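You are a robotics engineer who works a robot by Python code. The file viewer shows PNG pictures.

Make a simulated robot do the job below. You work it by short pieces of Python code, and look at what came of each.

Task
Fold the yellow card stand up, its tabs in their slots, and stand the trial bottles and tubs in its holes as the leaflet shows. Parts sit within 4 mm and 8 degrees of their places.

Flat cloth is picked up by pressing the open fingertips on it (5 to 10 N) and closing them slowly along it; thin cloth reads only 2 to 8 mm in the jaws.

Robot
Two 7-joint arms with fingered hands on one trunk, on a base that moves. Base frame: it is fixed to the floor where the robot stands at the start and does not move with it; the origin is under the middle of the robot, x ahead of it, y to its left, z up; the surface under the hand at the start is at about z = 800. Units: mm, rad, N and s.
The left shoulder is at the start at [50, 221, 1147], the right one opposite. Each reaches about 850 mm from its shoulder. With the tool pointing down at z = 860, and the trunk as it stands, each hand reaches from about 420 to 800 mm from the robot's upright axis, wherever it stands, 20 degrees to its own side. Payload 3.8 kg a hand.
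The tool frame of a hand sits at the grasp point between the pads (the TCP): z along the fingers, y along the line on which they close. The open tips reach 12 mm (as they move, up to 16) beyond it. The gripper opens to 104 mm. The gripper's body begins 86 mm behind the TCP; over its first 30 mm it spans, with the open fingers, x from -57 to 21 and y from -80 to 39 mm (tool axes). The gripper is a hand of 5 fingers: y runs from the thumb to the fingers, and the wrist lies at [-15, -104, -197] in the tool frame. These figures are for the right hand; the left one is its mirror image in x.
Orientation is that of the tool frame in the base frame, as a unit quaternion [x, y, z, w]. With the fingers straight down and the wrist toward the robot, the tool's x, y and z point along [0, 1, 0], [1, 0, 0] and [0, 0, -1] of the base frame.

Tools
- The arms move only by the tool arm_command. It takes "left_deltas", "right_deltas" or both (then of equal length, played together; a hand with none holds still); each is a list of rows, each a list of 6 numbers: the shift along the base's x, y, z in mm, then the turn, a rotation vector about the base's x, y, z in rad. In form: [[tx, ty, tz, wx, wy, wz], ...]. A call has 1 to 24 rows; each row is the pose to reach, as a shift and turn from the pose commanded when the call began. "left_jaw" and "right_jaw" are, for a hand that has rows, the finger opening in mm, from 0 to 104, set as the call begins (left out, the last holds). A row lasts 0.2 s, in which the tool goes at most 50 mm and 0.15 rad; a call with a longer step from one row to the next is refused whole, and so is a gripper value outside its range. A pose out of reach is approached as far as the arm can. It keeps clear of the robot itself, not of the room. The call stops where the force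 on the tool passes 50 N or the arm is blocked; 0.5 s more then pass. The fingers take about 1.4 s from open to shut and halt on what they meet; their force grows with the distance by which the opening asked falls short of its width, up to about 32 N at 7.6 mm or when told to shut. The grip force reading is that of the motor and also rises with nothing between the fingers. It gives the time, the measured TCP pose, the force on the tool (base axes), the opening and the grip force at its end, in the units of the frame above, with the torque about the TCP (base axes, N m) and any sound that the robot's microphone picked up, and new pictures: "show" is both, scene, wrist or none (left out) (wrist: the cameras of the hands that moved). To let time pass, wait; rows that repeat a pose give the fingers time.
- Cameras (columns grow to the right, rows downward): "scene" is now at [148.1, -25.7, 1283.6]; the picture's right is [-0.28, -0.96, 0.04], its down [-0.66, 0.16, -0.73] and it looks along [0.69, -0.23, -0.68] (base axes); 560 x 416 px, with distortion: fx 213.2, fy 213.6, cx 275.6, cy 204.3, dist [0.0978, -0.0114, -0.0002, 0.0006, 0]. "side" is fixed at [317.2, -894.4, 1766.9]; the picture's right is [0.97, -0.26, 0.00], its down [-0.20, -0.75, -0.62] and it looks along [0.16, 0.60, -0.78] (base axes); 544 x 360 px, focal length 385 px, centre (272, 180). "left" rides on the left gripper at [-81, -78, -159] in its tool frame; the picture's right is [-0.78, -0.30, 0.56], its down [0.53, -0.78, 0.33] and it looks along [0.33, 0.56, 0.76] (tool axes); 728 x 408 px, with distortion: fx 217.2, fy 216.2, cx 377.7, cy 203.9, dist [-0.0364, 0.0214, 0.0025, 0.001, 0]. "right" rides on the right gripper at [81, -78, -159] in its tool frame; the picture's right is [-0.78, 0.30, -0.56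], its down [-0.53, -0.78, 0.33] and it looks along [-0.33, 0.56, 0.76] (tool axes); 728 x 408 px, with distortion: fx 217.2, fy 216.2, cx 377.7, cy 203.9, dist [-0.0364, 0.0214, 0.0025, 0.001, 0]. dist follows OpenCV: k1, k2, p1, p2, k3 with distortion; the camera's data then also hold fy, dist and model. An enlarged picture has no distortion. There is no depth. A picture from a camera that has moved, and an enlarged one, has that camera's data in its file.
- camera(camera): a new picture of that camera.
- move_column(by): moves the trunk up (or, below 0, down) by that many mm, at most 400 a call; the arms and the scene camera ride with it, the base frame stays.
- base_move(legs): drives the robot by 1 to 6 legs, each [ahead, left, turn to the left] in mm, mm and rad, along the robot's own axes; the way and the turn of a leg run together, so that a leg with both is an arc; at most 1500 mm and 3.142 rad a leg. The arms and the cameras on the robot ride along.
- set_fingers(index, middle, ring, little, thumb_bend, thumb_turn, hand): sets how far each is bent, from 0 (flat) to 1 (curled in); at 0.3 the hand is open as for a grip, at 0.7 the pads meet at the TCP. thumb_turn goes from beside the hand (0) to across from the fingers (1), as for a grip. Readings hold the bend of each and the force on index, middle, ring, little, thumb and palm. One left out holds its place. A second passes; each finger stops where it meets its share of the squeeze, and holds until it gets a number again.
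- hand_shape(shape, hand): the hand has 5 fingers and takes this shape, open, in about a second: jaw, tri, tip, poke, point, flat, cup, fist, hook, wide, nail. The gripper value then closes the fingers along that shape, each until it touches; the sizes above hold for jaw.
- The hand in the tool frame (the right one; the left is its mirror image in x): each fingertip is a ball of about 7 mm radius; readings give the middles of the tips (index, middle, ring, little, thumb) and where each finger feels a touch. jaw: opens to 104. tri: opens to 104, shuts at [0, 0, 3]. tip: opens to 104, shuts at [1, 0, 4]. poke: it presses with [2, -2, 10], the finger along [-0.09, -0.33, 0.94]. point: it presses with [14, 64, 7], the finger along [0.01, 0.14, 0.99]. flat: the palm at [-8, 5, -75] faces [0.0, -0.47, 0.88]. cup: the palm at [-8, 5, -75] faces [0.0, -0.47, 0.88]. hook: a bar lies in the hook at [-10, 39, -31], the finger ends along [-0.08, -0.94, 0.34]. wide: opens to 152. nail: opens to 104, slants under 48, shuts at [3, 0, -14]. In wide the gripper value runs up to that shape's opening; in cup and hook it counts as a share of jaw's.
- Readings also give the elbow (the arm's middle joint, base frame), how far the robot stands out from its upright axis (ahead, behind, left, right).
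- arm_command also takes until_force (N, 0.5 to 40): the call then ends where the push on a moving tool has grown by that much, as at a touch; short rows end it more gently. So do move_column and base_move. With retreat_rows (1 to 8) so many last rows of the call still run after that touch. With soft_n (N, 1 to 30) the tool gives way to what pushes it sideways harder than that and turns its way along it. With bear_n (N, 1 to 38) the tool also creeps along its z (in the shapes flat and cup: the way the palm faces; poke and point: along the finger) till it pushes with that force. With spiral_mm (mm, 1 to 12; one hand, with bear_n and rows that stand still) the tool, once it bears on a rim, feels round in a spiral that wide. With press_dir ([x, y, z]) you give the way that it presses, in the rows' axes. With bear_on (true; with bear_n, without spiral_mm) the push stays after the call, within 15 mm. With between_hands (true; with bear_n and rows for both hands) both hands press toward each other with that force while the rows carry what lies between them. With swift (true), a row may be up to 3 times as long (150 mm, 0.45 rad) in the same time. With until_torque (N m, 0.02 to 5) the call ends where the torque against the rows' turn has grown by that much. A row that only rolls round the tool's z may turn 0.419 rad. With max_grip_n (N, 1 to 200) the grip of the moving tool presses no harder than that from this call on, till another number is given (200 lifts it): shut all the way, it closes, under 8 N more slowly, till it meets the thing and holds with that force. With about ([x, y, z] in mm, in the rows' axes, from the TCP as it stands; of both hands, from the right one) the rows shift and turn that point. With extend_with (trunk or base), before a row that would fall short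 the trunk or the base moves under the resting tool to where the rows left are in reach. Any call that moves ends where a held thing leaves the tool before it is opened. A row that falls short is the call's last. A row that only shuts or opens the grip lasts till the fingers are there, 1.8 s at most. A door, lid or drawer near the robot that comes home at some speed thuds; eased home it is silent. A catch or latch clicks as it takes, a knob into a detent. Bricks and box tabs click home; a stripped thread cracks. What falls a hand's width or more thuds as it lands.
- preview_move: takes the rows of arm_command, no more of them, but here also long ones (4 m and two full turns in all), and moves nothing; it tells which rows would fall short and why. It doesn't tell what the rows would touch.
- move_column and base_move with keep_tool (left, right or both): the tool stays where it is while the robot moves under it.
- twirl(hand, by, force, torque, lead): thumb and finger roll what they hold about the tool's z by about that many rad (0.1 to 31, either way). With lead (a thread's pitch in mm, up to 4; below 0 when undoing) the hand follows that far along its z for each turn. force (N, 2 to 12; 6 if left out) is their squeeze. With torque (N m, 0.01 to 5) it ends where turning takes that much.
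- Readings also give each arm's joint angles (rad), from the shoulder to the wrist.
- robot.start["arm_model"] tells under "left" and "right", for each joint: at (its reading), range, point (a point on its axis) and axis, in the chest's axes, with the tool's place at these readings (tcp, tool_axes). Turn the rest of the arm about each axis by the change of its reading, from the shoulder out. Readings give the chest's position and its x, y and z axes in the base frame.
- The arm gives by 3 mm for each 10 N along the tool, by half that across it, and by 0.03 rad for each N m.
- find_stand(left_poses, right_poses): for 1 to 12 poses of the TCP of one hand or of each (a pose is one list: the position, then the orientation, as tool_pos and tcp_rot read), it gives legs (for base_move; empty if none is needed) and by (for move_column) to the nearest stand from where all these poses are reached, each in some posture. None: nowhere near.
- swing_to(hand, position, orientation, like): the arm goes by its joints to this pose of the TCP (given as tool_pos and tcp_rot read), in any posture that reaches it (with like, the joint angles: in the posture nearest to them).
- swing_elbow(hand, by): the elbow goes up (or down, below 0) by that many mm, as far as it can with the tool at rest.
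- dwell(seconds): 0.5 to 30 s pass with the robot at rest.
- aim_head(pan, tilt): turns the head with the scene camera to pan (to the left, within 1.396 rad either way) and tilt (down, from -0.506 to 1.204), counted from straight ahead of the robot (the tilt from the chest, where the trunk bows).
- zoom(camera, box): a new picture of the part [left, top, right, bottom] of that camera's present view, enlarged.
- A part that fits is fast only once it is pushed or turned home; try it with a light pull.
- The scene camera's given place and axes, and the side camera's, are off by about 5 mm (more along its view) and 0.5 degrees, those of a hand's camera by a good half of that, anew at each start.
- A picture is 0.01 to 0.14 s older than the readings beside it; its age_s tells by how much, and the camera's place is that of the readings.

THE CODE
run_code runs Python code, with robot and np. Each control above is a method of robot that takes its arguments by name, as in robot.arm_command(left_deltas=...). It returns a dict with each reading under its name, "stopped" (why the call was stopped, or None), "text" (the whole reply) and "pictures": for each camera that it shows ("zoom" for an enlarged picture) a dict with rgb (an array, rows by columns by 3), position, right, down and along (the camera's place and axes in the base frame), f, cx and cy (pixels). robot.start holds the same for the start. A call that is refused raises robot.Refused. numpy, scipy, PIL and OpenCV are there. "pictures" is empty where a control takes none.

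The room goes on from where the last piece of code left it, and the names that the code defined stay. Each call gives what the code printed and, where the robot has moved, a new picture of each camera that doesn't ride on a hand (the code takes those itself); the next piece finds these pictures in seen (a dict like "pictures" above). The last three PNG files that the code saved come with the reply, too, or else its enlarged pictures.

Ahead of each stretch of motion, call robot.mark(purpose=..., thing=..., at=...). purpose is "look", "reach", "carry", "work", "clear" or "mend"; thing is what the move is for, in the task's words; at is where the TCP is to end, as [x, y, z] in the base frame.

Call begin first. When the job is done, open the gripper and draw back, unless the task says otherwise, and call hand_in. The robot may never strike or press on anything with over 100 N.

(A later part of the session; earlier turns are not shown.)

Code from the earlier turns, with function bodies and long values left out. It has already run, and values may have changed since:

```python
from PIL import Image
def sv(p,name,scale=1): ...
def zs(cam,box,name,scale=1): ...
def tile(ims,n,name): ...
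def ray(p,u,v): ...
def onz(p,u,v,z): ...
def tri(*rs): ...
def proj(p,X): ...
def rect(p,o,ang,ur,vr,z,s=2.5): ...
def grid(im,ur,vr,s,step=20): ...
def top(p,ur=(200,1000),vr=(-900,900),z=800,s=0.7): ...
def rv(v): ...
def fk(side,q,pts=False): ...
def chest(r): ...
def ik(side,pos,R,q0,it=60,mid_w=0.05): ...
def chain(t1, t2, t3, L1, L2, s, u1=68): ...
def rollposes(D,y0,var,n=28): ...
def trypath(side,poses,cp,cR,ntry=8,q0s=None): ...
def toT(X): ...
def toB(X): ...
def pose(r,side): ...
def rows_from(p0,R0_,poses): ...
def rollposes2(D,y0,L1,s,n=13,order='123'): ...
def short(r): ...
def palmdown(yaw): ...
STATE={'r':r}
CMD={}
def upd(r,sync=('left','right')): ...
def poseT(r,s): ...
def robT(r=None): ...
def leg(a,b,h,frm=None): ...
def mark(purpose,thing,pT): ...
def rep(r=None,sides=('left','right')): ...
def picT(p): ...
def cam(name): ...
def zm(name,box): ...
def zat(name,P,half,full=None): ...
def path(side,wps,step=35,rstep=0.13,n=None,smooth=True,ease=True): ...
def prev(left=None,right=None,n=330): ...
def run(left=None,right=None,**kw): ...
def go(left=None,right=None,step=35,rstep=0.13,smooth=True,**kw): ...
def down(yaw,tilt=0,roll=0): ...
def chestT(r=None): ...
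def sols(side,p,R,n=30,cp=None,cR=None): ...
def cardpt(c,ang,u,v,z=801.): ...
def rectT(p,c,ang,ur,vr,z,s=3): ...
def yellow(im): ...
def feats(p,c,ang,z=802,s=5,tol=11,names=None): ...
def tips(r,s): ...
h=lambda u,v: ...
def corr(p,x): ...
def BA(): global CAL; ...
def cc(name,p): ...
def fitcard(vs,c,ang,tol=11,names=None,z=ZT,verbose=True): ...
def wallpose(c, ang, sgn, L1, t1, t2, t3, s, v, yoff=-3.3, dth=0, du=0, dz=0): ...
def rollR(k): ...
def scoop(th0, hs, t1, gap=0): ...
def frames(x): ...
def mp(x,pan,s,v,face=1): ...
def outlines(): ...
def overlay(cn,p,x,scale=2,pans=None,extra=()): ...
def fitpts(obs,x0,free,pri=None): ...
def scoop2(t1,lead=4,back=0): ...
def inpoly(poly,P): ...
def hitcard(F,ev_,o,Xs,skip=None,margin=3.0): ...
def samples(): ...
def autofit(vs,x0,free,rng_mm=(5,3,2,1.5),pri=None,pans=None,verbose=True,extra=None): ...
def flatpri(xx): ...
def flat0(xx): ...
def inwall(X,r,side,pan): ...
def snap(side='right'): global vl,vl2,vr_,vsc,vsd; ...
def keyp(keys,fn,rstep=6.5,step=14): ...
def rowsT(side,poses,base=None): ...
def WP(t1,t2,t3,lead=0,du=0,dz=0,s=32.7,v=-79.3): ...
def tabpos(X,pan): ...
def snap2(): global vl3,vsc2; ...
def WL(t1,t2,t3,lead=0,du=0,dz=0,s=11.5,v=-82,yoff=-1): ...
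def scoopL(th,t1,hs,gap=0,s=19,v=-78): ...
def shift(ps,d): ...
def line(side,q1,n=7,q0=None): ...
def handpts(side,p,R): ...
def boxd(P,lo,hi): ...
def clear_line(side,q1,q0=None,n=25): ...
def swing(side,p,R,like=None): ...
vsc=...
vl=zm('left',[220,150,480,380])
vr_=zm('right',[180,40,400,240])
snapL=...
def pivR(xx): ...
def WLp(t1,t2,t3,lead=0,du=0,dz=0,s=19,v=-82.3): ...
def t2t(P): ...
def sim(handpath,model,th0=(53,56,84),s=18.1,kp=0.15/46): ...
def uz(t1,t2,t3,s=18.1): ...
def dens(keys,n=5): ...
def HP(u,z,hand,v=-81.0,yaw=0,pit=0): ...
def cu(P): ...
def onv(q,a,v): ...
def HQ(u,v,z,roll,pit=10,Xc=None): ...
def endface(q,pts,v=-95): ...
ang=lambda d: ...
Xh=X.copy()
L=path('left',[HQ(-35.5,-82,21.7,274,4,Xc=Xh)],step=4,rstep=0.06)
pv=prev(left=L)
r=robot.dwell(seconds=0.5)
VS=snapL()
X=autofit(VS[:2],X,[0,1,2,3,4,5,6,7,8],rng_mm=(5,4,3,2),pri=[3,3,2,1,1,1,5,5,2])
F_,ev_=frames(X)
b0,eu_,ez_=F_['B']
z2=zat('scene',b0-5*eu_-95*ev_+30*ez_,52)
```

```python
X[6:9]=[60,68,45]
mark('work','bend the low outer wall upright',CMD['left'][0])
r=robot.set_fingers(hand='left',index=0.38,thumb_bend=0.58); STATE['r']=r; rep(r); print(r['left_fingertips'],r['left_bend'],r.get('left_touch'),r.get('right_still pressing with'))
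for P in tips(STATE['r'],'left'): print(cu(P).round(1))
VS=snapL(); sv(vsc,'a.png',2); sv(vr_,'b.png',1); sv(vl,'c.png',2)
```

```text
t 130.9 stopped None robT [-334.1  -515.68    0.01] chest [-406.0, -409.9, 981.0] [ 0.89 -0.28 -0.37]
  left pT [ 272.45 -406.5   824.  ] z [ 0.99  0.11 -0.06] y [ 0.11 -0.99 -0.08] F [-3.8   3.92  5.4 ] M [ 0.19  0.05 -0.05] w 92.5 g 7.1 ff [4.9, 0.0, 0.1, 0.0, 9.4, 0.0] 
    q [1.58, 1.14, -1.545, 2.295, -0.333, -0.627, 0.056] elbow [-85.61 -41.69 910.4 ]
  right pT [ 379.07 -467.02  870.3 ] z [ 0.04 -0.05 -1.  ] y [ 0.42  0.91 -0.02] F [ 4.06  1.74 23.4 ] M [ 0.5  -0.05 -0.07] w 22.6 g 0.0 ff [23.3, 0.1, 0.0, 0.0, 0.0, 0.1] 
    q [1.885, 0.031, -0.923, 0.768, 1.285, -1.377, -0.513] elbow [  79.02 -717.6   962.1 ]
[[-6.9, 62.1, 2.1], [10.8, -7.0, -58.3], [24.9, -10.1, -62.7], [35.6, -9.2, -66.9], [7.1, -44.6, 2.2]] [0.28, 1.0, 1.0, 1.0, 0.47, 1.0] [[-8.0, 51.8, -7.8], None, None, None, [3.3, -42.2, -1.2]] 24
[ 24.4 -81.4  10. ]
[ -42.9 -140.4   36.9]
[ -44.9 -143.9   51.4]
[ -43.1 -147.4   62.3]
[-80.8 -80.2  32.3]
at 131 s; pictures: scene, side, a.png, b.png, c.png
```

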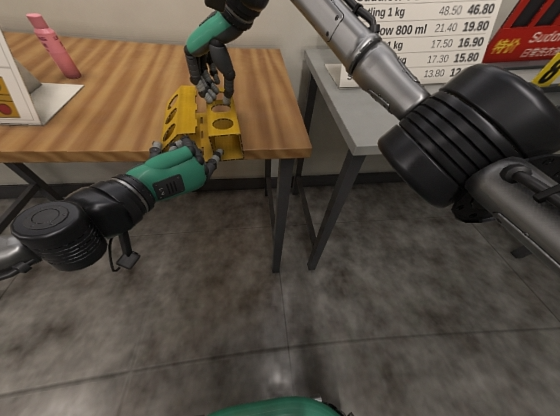

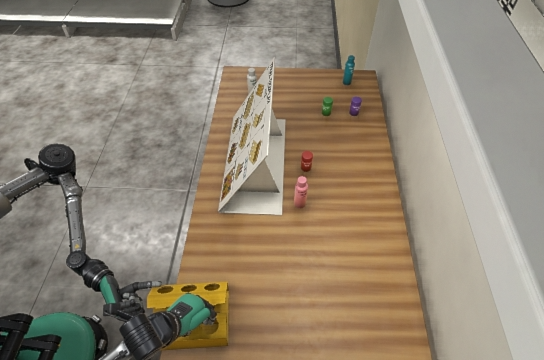

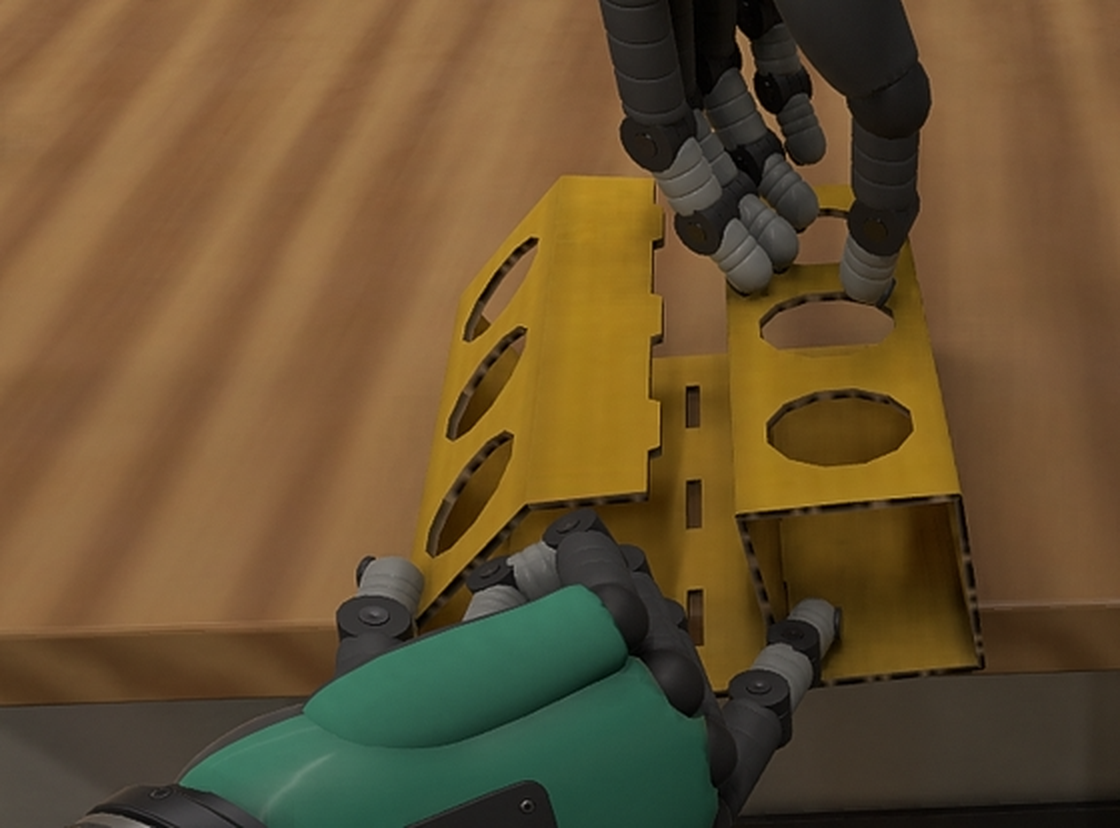

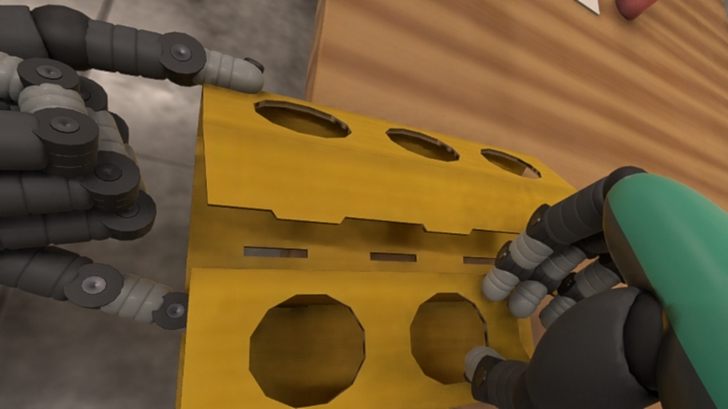

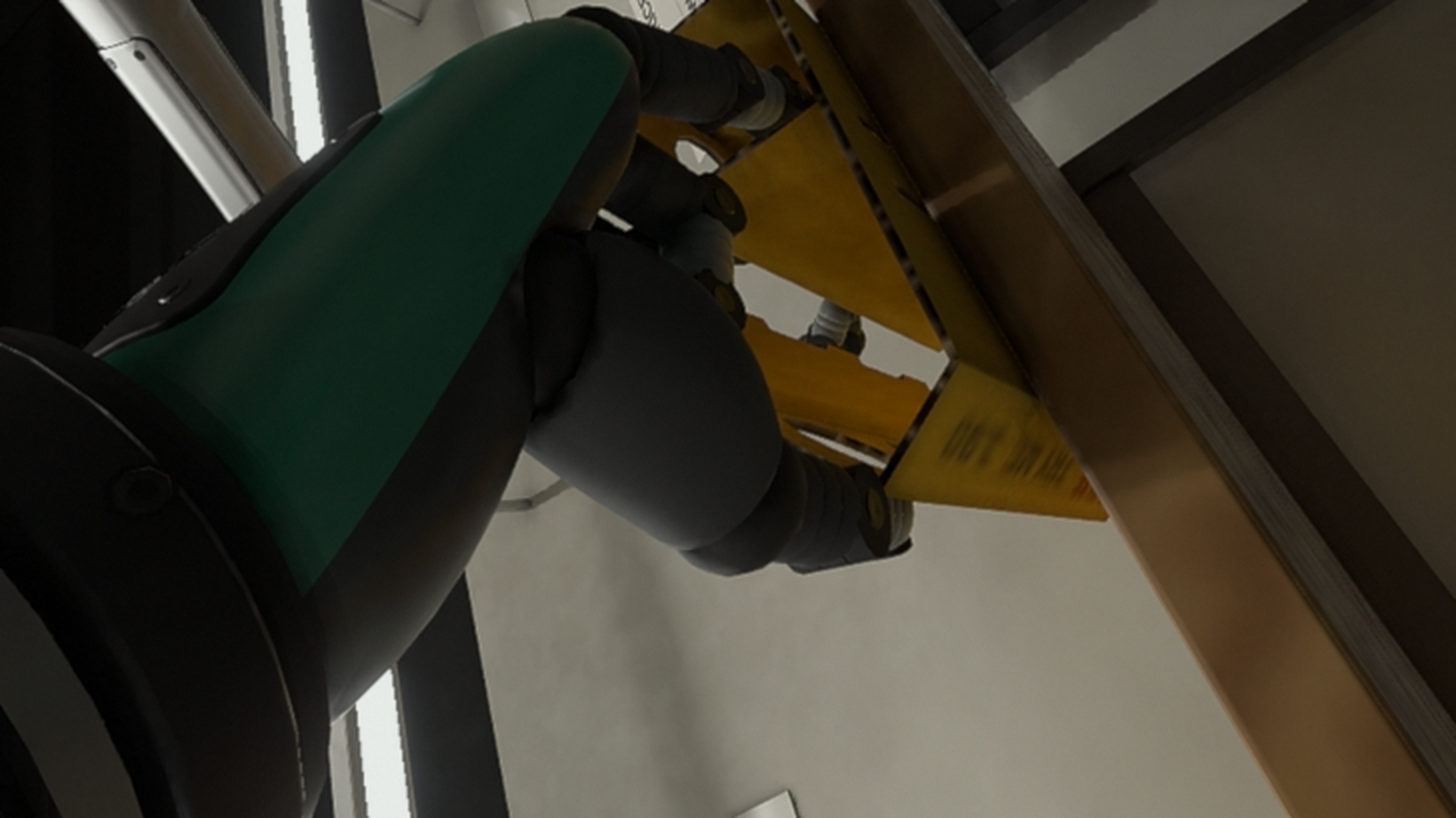

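```python
L=[HQ(-35.5,-81,20.8,272.7,4,Xc=Xh),HQ(-35.5,-80,19.7,271.4,4,Xc=Xh)]; L+=[L[-1]]*2
pv=prev(left=L); print(len(L),pv)
if pv=='ok':
    mark('work','bend the low outer wall upright',L[-1][0])
    r=run(left=L); rep(r); print(r['left_fingertips'],r['left_bend'],r.get('left_touch'),r.get('right_still pressing with'))
    for P in tips(STATE['r'],'left'): print(cu(P).round(1))
    VS=snapL(); sv(vsc,'a.png',2); sv(vr_,'b.png',1); sv(vl,'c.png',2)
```

```text
4 ok
t 131.8 stopped None robT [-334.07 -515.78    0.01] chest [-406.5, -410.0, 981.1] [ 0.89 -0.28 -0.37]
  left pT [ 272.39 -406.31  822.7 ] z [ 0.99  0.11 -0.06] y [ 0.11 -0.99 -0.04] F [-5.54  3.46  9.7 ] M [ 0.32  0.14 -0.19] w 92.1 g 9.5 ff [6.1, 0.0, 0.0, 0.0, 12.6, 0.1] 
    q [1.539, 1.14, -1.524, 2.286, -0.398, -0.618, 0.12] elbow [-90.15 -40.33 905.1 ]
  right pT [ 379.92 -467.37  870.3 ] z [ 0.05 -0.05 -1.  ] y [ 0.42  0.91 -0.02] F [ 6.18  1.38 23.5 ] M [ 0.55 -0.06 -0.11] w 23.1 g 0.1 ff [23.4, 0.0, 0.0, 0.0, 0.0, 0.0] 
    q [1.883, 0.031, -0.923, 0.768, 1.285, -1.375, -0.513] elbow [  75.95 -722.39  962.9 ]
[[-6.6, 60.8, 1.5], [10.8, -7.0, -58.3], [24.9, -10.1, -62.7], [35.6, -9.2, -66.9], [11.5, -43.8, 1.5]] [0.28, 1.0, 1.0, 1.0, 0.47, 1.0] [[-7.0, 50.5, -8.3], None, None, None, [5.7, -41.9, -5.5]] 24
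[ 23.3 -82.   11.2]
[ -43.5 -140.5   35.3]
[ -46.  -144.    49.7]
[ -44.6 -147.5   60.6]
[-80.3 -80.7  33.9]
at 132 s; pictures: scene, side, a.png, b.png, c.png
```

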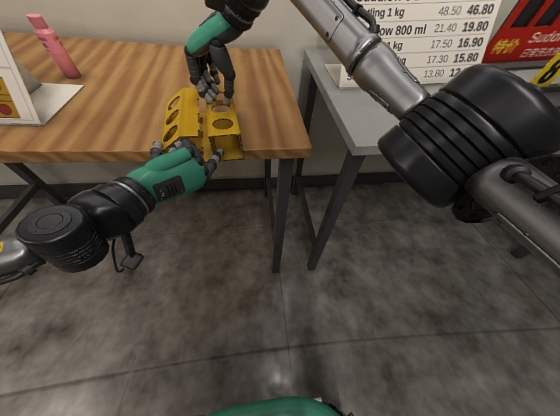

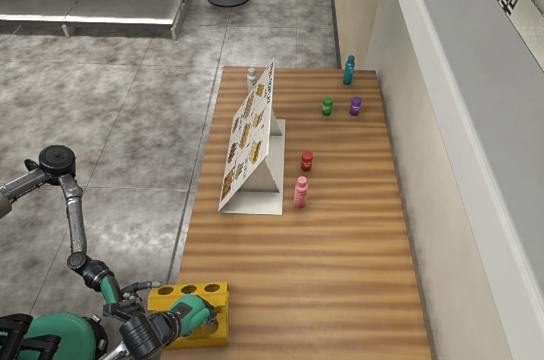

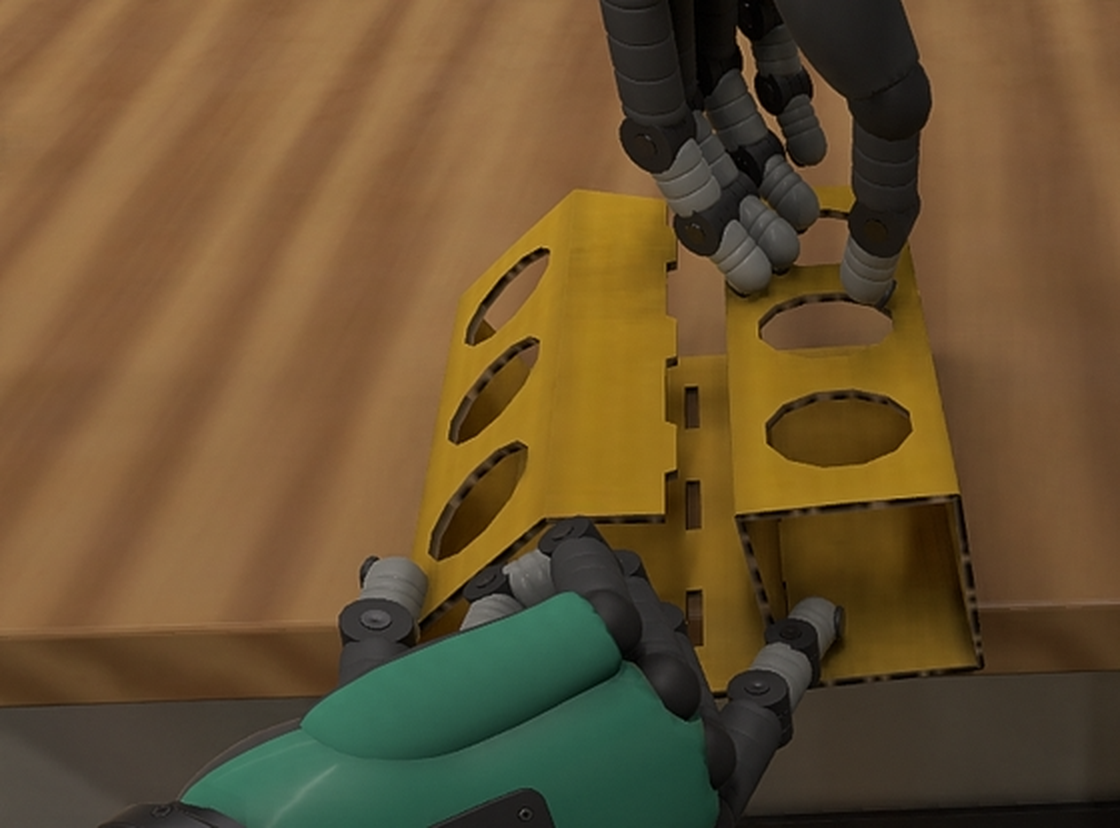

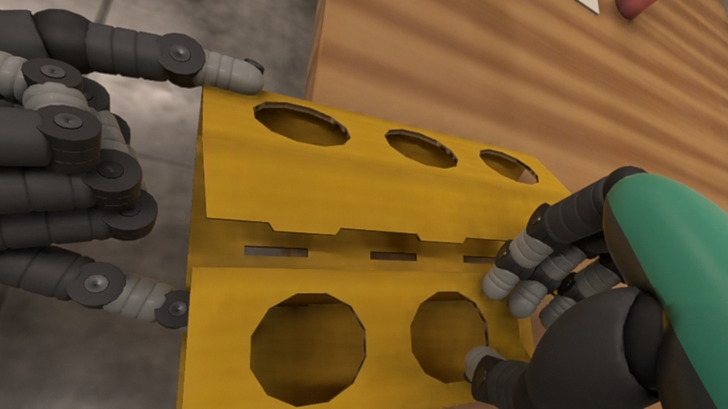

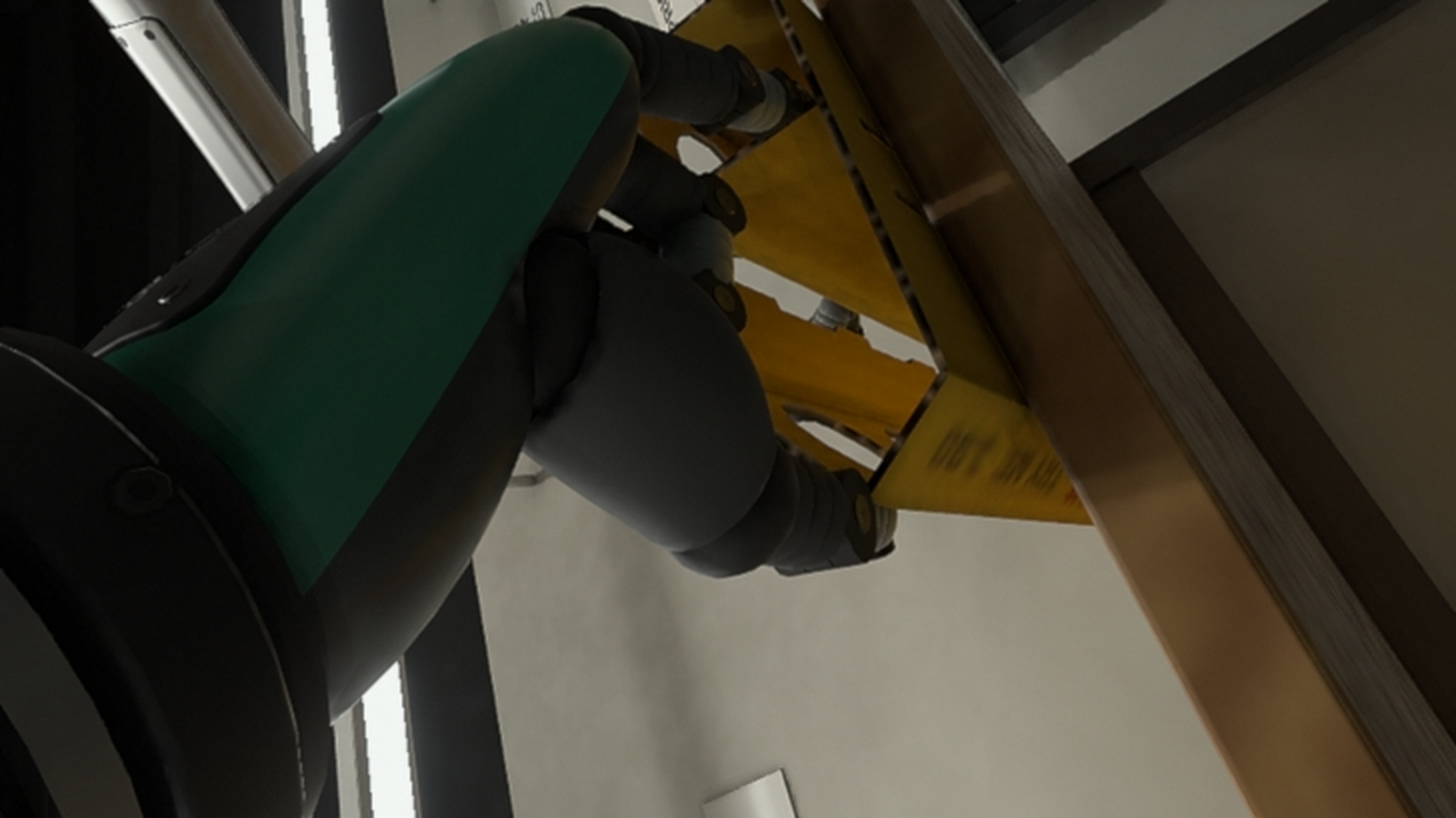

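```python
mark('mend','outer wall of the low tier',HQ(-160,15,31,270,3)[0])
r=robot.set_fingers(hand='left',index=0.28,thumb_bend=0.2); STATE['r']=r; rep(r); print(r['left_fingertips'],r['left_bend'],r.get('left_touch'),r.get('right_still pressing with'))
for P in tips(STATE['r'],'left'): print(cu(P).round(1))
VS=snapL()
X=autofit(VS[:2],X,[0,1,2,3,4,5,6,7,8],rng_mm=(5,4,3,2),pri=[3,3,2,1,1,1,2,2,0.5]); X[9:11]=0
F_,ev_=frames(X); b0,eu_,ez_=F_['B']
Image.fromarray(overlay('scene',vsc,X)).save('o_scene.png')
W=[HQ(-38,-108,23,271,4),HQ(-62,-122,26,271,4),HQ(-135,-121,30,270,3),HQ(-163,-95,31,270,3),HQ(-164,-30,31,270,3),HQ(-160,15,31,270,3)]
L=path('left',W,step=35)
print(len(L),prev(left=L))
for p,R in L: print(cu(p).round(0),cu(p+R@np.array([-6.6,62,2])).round(0),cu(p+R@np.array([6,-66,0])).round(0))
```

```text
t 133.1 stopped None robT [-334.1  -515.68    0.01] chest [-405.0, -412.1, 980.0] [ 0.89 -0.28 -0.37]
  left pT [ 275.39 -406.49  820.3 ] z [ 0.99  0.11 -0.07] y [ 0.11 -0.99 -0.03] F [-0.04 -0.85 -0.2 ] M [-0.   -0.03  0.  ] w 122.2 g 0.4 ff [0.7, 0.0, 0.0, 0.1, 0.0, 0.0] 
    q [1.525, 1.133, -1.515, 2.276, -0.417, -0.616, 0.148] elbow [-85.37 -40.15 901.7 ]
  right pT [ 380.27 -466.84  870.1 ] z [ 0.04 -0.05 -1.  ] y [ 0.42  0.91 -0.03] F [ 3.6   2.85 24.4 ] M [ 0.54  0.01 -0.1 ] w 23.1 g 0.0 ff [23.5, 0.0, 0.0, 0.0, 0.0, 0.1] 
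    q [1.885, 0.03, -0.923, 0.768, 1.286, -1.377, -0.513] elbow [  77.43 -718.54  962.2 ]
[[-7.3, 63.6, 1.5], [10.8, -7.0, -58.3], [24.9, -10.1, -62.7], [35.6, -9.2, -66.9], [16.4, -72.4, -6.7]] [0.27, 1.0, 1.0, 1.0, 0.04, 1.0] [[-7.9, 49.6, -12.2], None, None, None, None] 24
[ 26.8 -78.9   9.1]
[ -43.1 -137.4   33.1]
[ -45.8 -140.9   47.6]
[ -44.6 -144.3   58.5]
[-108.5  -85.7   37. ]
{'scene:B': (15, 1.08), 'scene:T2': (29, 0.3), 'scene:L1': (11, 0.42), 'scene:L3': (16, 0.34), 'right:B': (11, 0.4), 'right:T2': (1, 0.7), 'right:L1': (1, 0.7), 'right:L3': (4, 1.03)} shifts [-0.11  0.35  0.17  0.24]
fit [ 357.96 -433.94  -83.59   91.48   88.11   91.09   57.76   70.72   45.23    0.      0.      0.  ]
8 ok
[ -40. -112.   24.] [  22. -111.   16.] [-106. -112.   31.]
[ -74. -123.   27.] [ -12. -121.   19.] [-140. -122.   34.]
[-110. -123.   29.] [ -48. -121.   22.] [-176. -122.   35.]
[-144. -118.   30.] [ -82. -116.   24.] [-210. -118.   36.]
[-164.  -90.   31.] [-102.  -89.   24.] [-230.  -90.   37.]
[-165.  -56.   31.] [-103.  -54.   24.] [-231.  -55.   37.]
[-163.  -20.   31.] [-101.  -18.   24.] [-229.  -19.   37.]
[-160.   15.   31.] [-98.  17.  24.] [-226.   15.   37.]
at 133 s; pictures: scene, side, o_scene.png
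```

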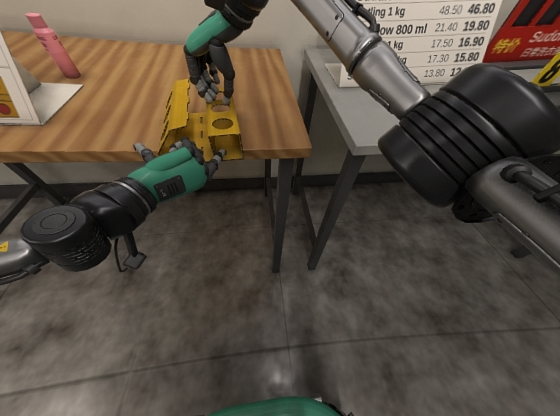

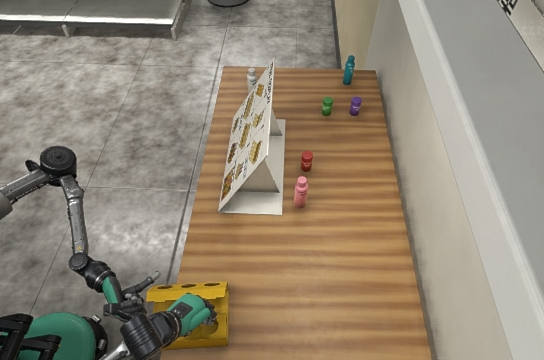

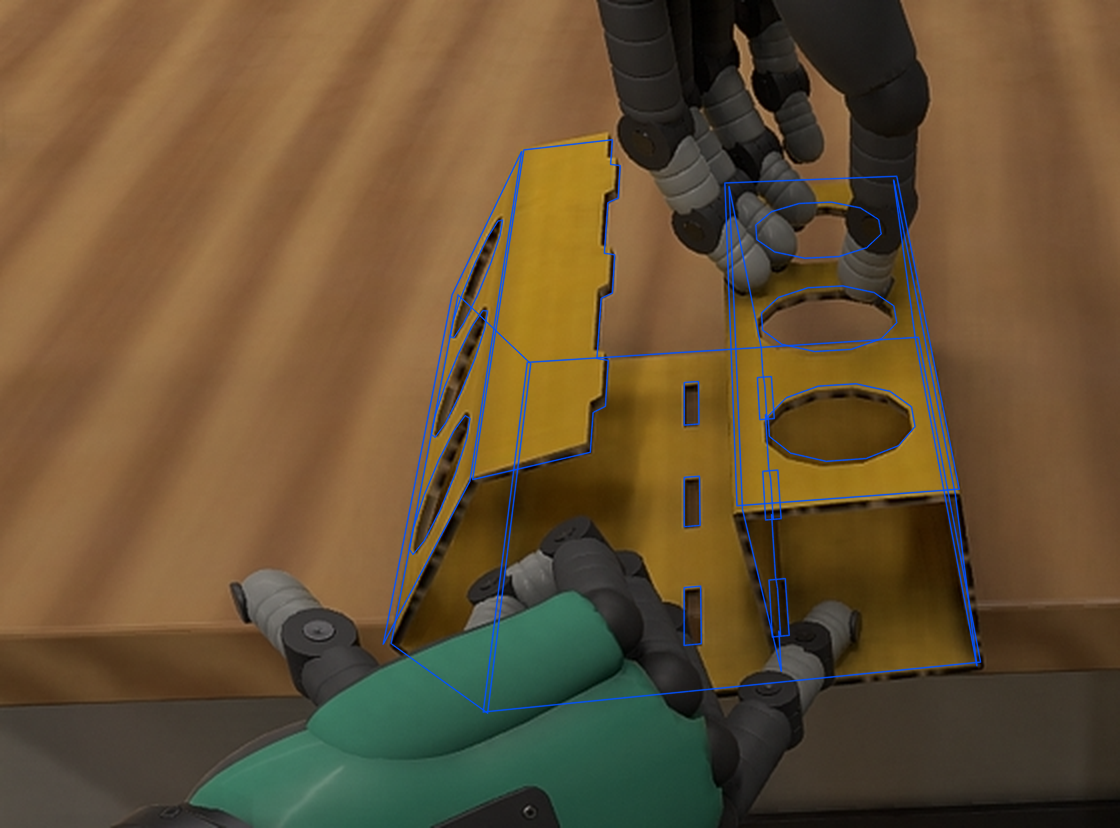

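```python
X[6:9]=[60,68,45]
W=[HQ(-36,-108,22,271,4),HQ(-62,-123,26,271,4),HQ(-145,-124,30,270,3),HQ(-171,-97,31.5,270,3),HQ(-169,-30,31.5,270,3),HQ(-161,18,31.5,270,3)]
L=path('left',W,step=32)
pv=prev(left=L+[HQ(-132,18,34,270,3)]); print(len(L),pv)
if pv=='ok':
    mark('mend','outer wall of the low tier',L[-1][0])
    r=run(left=L); rep(r,('left',))
    mark('work','hold the card stand down',poseT(r,'right')[0])
    r=robot.arm_command(right_deltas=[[0]*6]*4,bear_n=32,bear_on=True,press_dir=[0,0,-1]); upd(r,('right',)); rep(r); print(r.get('right_still pressing with'))
    for P in tips(STATE['r'],'left'): print(cu(P).round(1))
    VS=snapL(); sv(vsc,'a.png',2); sv(cam('left'),'c.png',2); sv(vr_,'b.png',1)
```

```text
10 ok
  off left [ 0.97  1.8  -5.3 ] 0.006517656007805158
t 135.7 stopped None robT [-334.1  -515.68    0.01] chest [-404.6, -410.5, 981.7] [ 0.89 -0.28 -0.37]
  left pT [ 358.84 -270.13  828.3 ] z [ 0.99  0.11 -0.05] y [ 0.11 -0.99 -0.  ] F [ 0.25 -0.13  0.3 ] M [ 0.02 -0.02  0.02] w 111.6 g 0.1 ff [0.1, 0.1, 0.1, 0.1, 0.1, 0.0] 
    q [1.489, 1.276, -1.379, 1.911, -1.227, -0.176, 1.052] elbow [-120.85  -22.86  918.8 ]
t 137.0 stopped None robT [-334.07 -515.78    0.01] chest [-406.7, -410.1, 982.5] [ 0.89 -0.28 -0.37]
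  left pT [ 358.01 -271.46  829.  ] z [ 0.99  0.11 -0.05] y [ 0.11 -0.99 -0.  ] F [-1.42 -0.15 -0.3 ] M [0.02 0.01 0.01] w 111.9 g 0.0 ff [0.0, 0.0, 0.0, 0.0, 0.0, 0.0] 
    q [1.489, 1.276, -1.379, 1.911, -1.227, -0.178, 1.052] elbow [-120.85  -22.86  918.8 ]
  right pT [ 379.1  -467.11  871.3 ] z [ 0.05 -0.04 -1.  ] y [ 0.42  0.91 -0.01] F [ 4.5   1.36 33.6 ] M [ 0.65 -0.05 -0.11] w 22.4 g 0.0 ff [33.0, 0.8, 0.0, 0.0, 0.0, 0.1] 
    q [1.874, 0.035, -0.92, 0.775, 1.285, -1.367, -0.513] elbow [  75.9  -719.98  961.8 ]
32
[-101.    19.3   19.8]
[-168.7  -39.5   40.4]
[-171.7  -43.3   54.7]
[-170.8  -47.    65.6]
[-227.2   16.9   38.5]
at 137 s; pictures: scene, side, a.png, c.png, b.png
```

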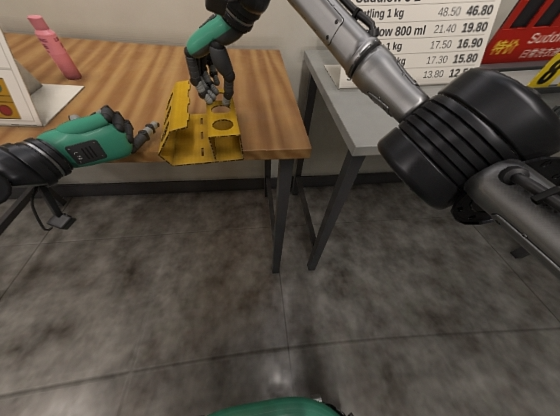

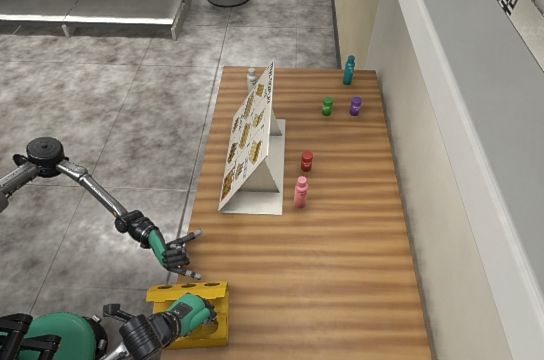

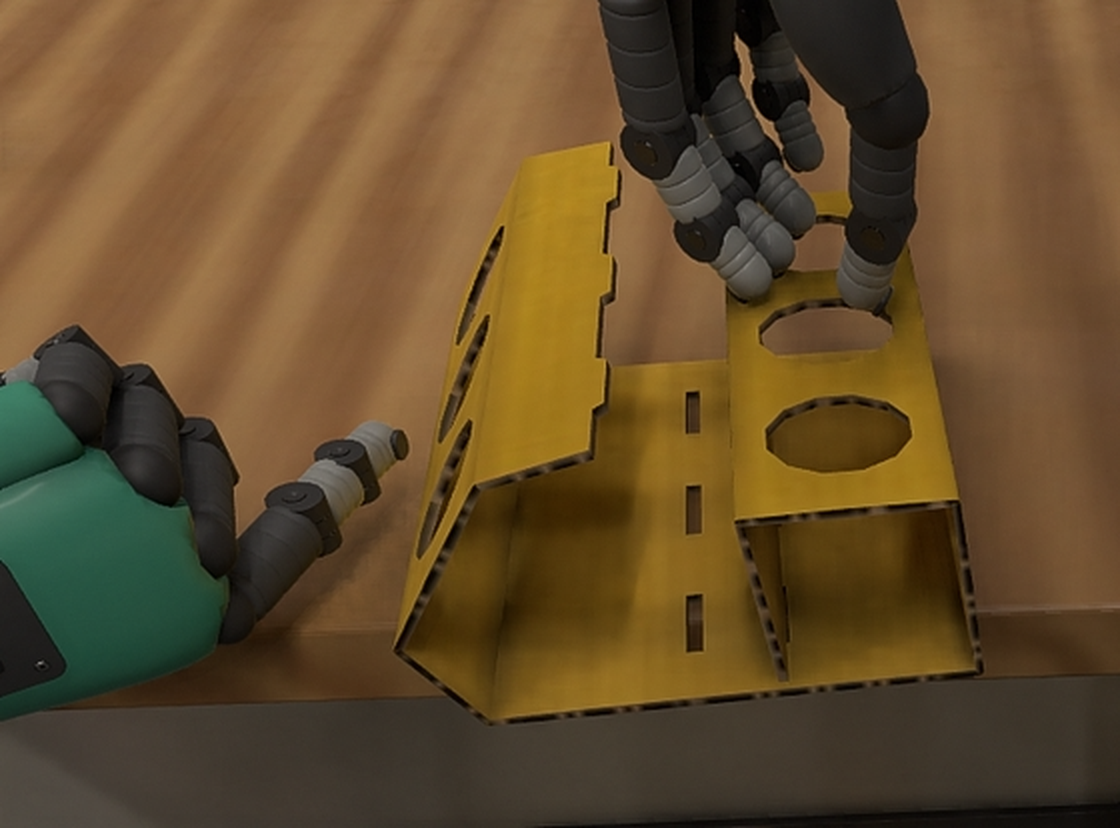

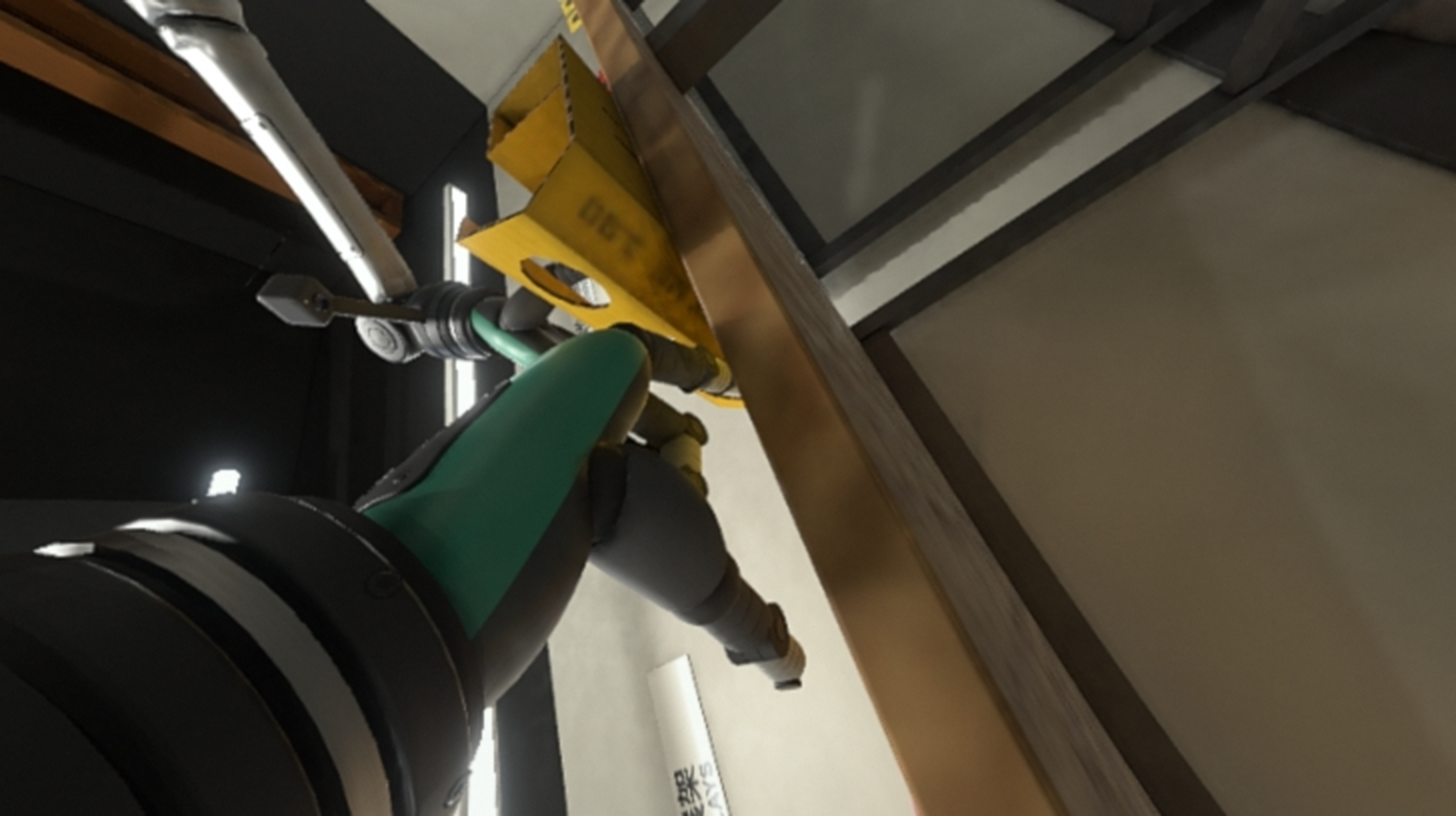

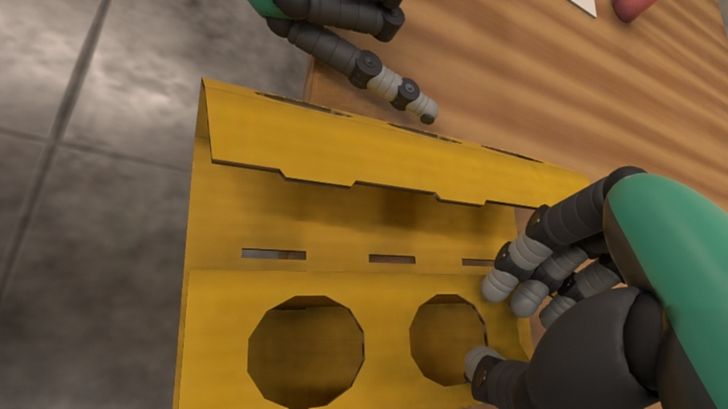

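```python
q=cc('scene',vsc)
P=endface(q,dict(c4=(490,722),c5=(399,651),c6=(476,490),sh=(592,456),ti=(739,523),to=(956,503),bo=(979,671)))
print(ang(P['c5']-P['c4']),ang(P['c6']-P['c5']),ang(P['sh']-P['c6']))
CMD['left']=poseT(STATE['r'],'left'); p0,R0=CMD['left']
tipL=cu(tips(STATE['r'],'left')[0])
def tipto(u,z): return (p0+(u-tipL[0])*eu_+(z-tipL[2])*ez_,R0)
L=[tipto(-96,24),tipto(-90,25),tipto(-83,26),tipto(-76,26.5),tipto(-70,26.5)]
pv=prev(left=L); print(pv)
if pv=='ok':
    mark('work','bend the low outer wall upright',L[-1][0])
    r=run(left=L,until_force=14); rep(r); print(r['left_fingertips'],r['left_bend'],r.get('left_touch'),r.get('right_still pressing with'))
    for P in tips(STATE['r'],'left'): print(cu(P).round(1))
    VS=snapL(); sv(vsc,'a.png',2); sv(vr_,'b.png',1)
```

```text
{'c4': [-67.5, -0.9], 'c5': [-82.2, 25.1], 'c6': [-49.4, 69.4], 'sh': [-21.3, 74.3], 'ti': [10.0, 54.4], 'to': [65.6, 55.0], 'bo': [67.6, -0.4]}
60.52872971386368 126.49986138318641 170.12465006938248
ok
t 138.9 stopped None robT [-334.1  -515.68    0.01] chest [-407.2, -410.0, 982.3] [ 0.89 -0.28 -0.37]
  left pT [ 360.1  -299.27  837.2 ] z [ 0.99  0.11 -0.05] y [ 0.11 -0.99 -0.01] F [-3.93  6.61 -0.7 ] M [ 0.11  0.07 -0.03] w 100.5 g 3.4 ff [7.4, 0.1, 0.0, 0.1, 0.0, 0.0] 
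    q [1.674, 1.229, -1.557, 1.943, -0.831, -0.234, 0.7] elbow [-105.66  -26.24  931.3 ]
  right pT [ 379.19 -467.4   871.2 ] z [ 0.05 -0.04 -1.  ] y [ 0.42  0.91 -0.02] F [ 4.33 -0.7  32.8 ] M [ 0.64 -0.05 -0.04] w 22.6 g 0.0 ff [31.9, 0.9, 0.0, 0.1, 0.0, 0.0] 
    q [1.876, 0.035, -0.92, 0.777, 1.283, -1.368, -0.513] elbow [  75.9  -719.98  961.8 ]
[[-5.0, 47.9, 5.7], [10.8, -7.0, -58.3], [24.9, -10.1, -62.7], [35.6, -9.2, -66.9], [11.3, -65.8, -2.1]] [0.36, 1.0, 1.0, 1.0, 0.24, 1.0] [[-8.8, 53.6, 11.0], None, None, None, None] 32
[-85.7  22.6  29.3]
[-140.5  -40.5   49.1]
[-143.4  -44.1   63.4]
[-142.4  -47.7   74.3]
[-199.3   15.7   47.2]
at 139 s; pictures: scene, side, a.png, b.png
```

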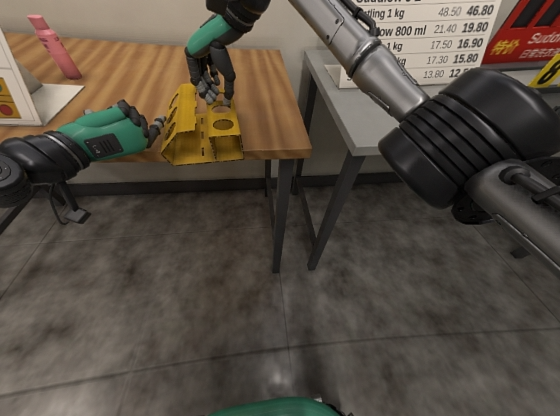

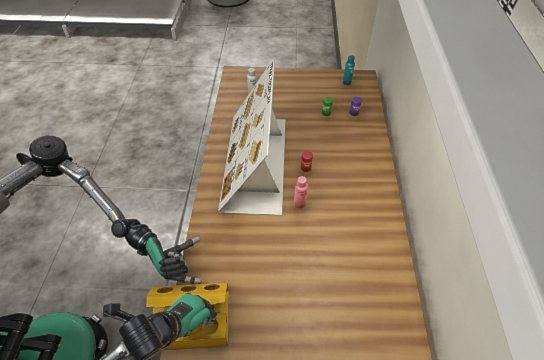

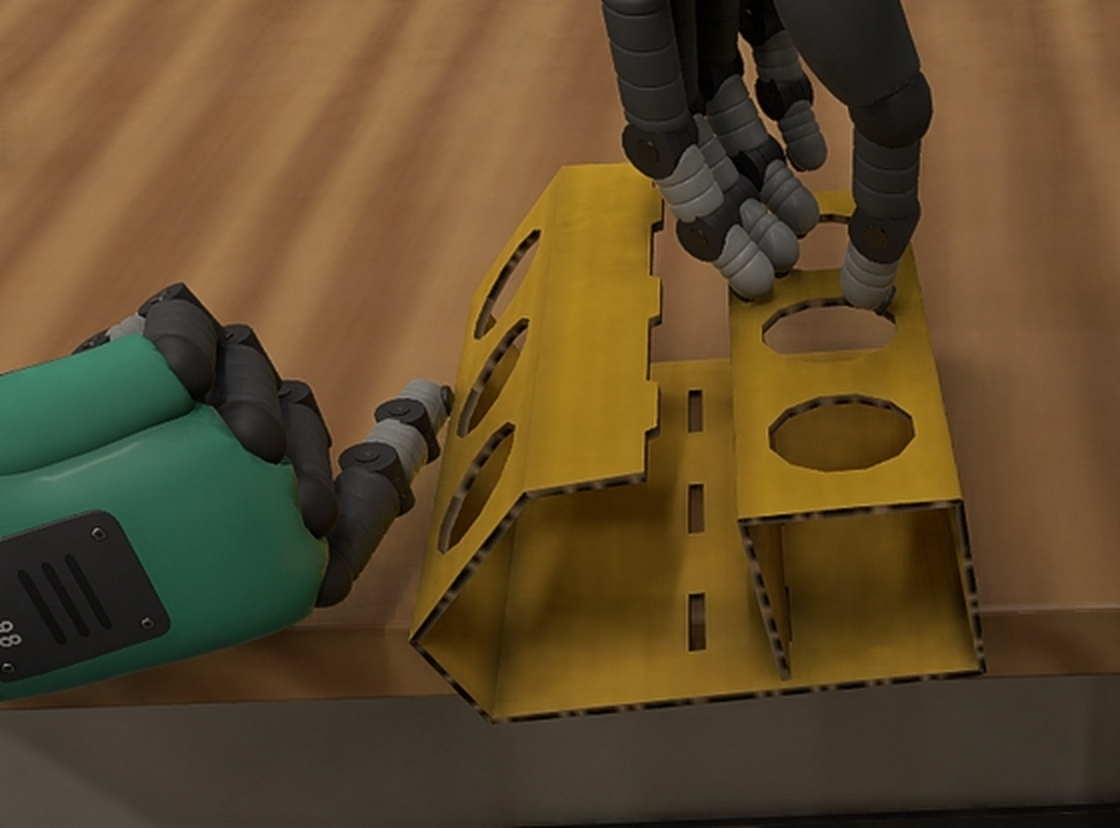

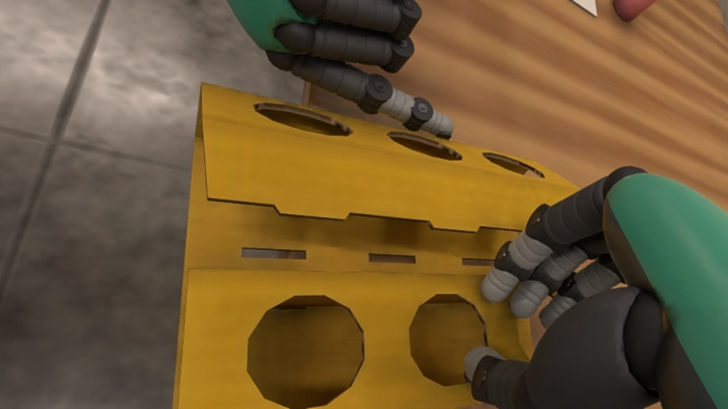

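```python
q=cc('scene',vsc)
P=endface(q,dict(c4=(494,720),c5=(415,640),c6=(526,495),sh=(642,477),ti=(742,523),to=(959,503),bo=(982,671)))
print(ang(P['c5']-P['c4']),ang(P['c6']-P['c5']),ang(P['sh']-P['c6']))
L=[tipto(-66,25.5),tipto(-61,24.5),tipto(-56,24.5)]
pv=prev(left=L); print(pv)
if pv=='ok':
    mark('work','bend the low outer wall upright',L[-1][0])
    r=run(left=L,until_force=7); rep(r); print(r['left_fingertips'],r['left_bend'],r.get('left_touch'),r.get('right_still pressing with'))
    for P in tips(STATE['r'],'left'): print(cu(P).round(1))
    VS=snapL(); sv(vsc,'a.png',2); sv(vr_,'b.png',1)
```

```text
{'c4': [-66.9, -0.6], 'c5': [-77.9, 27.8], 'c6': [-39.2, 66.8], 'sh': [-11.7, 67.4], 'ti': [10.1, 54.1], 'to': [65.8, 54.8], 'bo': [67.9, -0.7]}
68.82001440152547 134.77494252065324 178.637159879897
ok
  off left [-0.14  4.75  5.6 ] 0.006912637170082007
t 140.0 stopped None robT [-334.1  -515.68    0.01] chest [-407.5, -409.6, 982.3] [ 0.89 -0.28 -0.37]
  left pT [ 362.89 -311.4   839.3 ] z [ 0.99  0.11 -0.05] y [ 0.11 -0.99 -0.01] F [-2.76 11.09  2.4 ] M [-0.02  0.03 -0.13] w 96.5 g 5.5 ff [11.6, 0.0, 0.1, 0.0, 0.1, 0.0] 
    q [1.703, 1.197, -1.59, 1.944, -0.766, -0.267, 0.641] elbow [-96.   -32.67 934.7 ]
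  right pT [ 379.03 -467.56  871.3 ] z [ 0.05 -0.04 -1.  ] y [ 0.42  0.91 -0.02] F [ 5.07 -2.35 32.9 ] M [ 0.6  -0.07 -0.12] w 22.5 g 0.0 ff [32.7, 0.0, 0.1, 0.1, 0.1, 0.0] 
    q [1.874, 0.037, -0.92, 0.777, 1.283, -1.368, -0.513] elbow [  75.9  -719.98  961.8 ]
[[-3.6, 44.0, 6.3], [10.8, -7.0, -58.3], [24.9, -10.1, -62.7], [35.6, -9.2, -66.9], [11.3, -65.8, -2.1]] [0.4, 1.0, 1.0, 1.0, 0.26, 1.0] [[-6.7, 51.1, 4.3], None, None, None, None] 32
[-77.2  24.7  33. ]
[-128.1  -39.1   50.9]
[-131.1  -42.8   65.2]
[-130.1  -46.5   76.1]
[-186.9   17.    49. ]
at 141 s; pictures: scene, side, a.png, b.png
```

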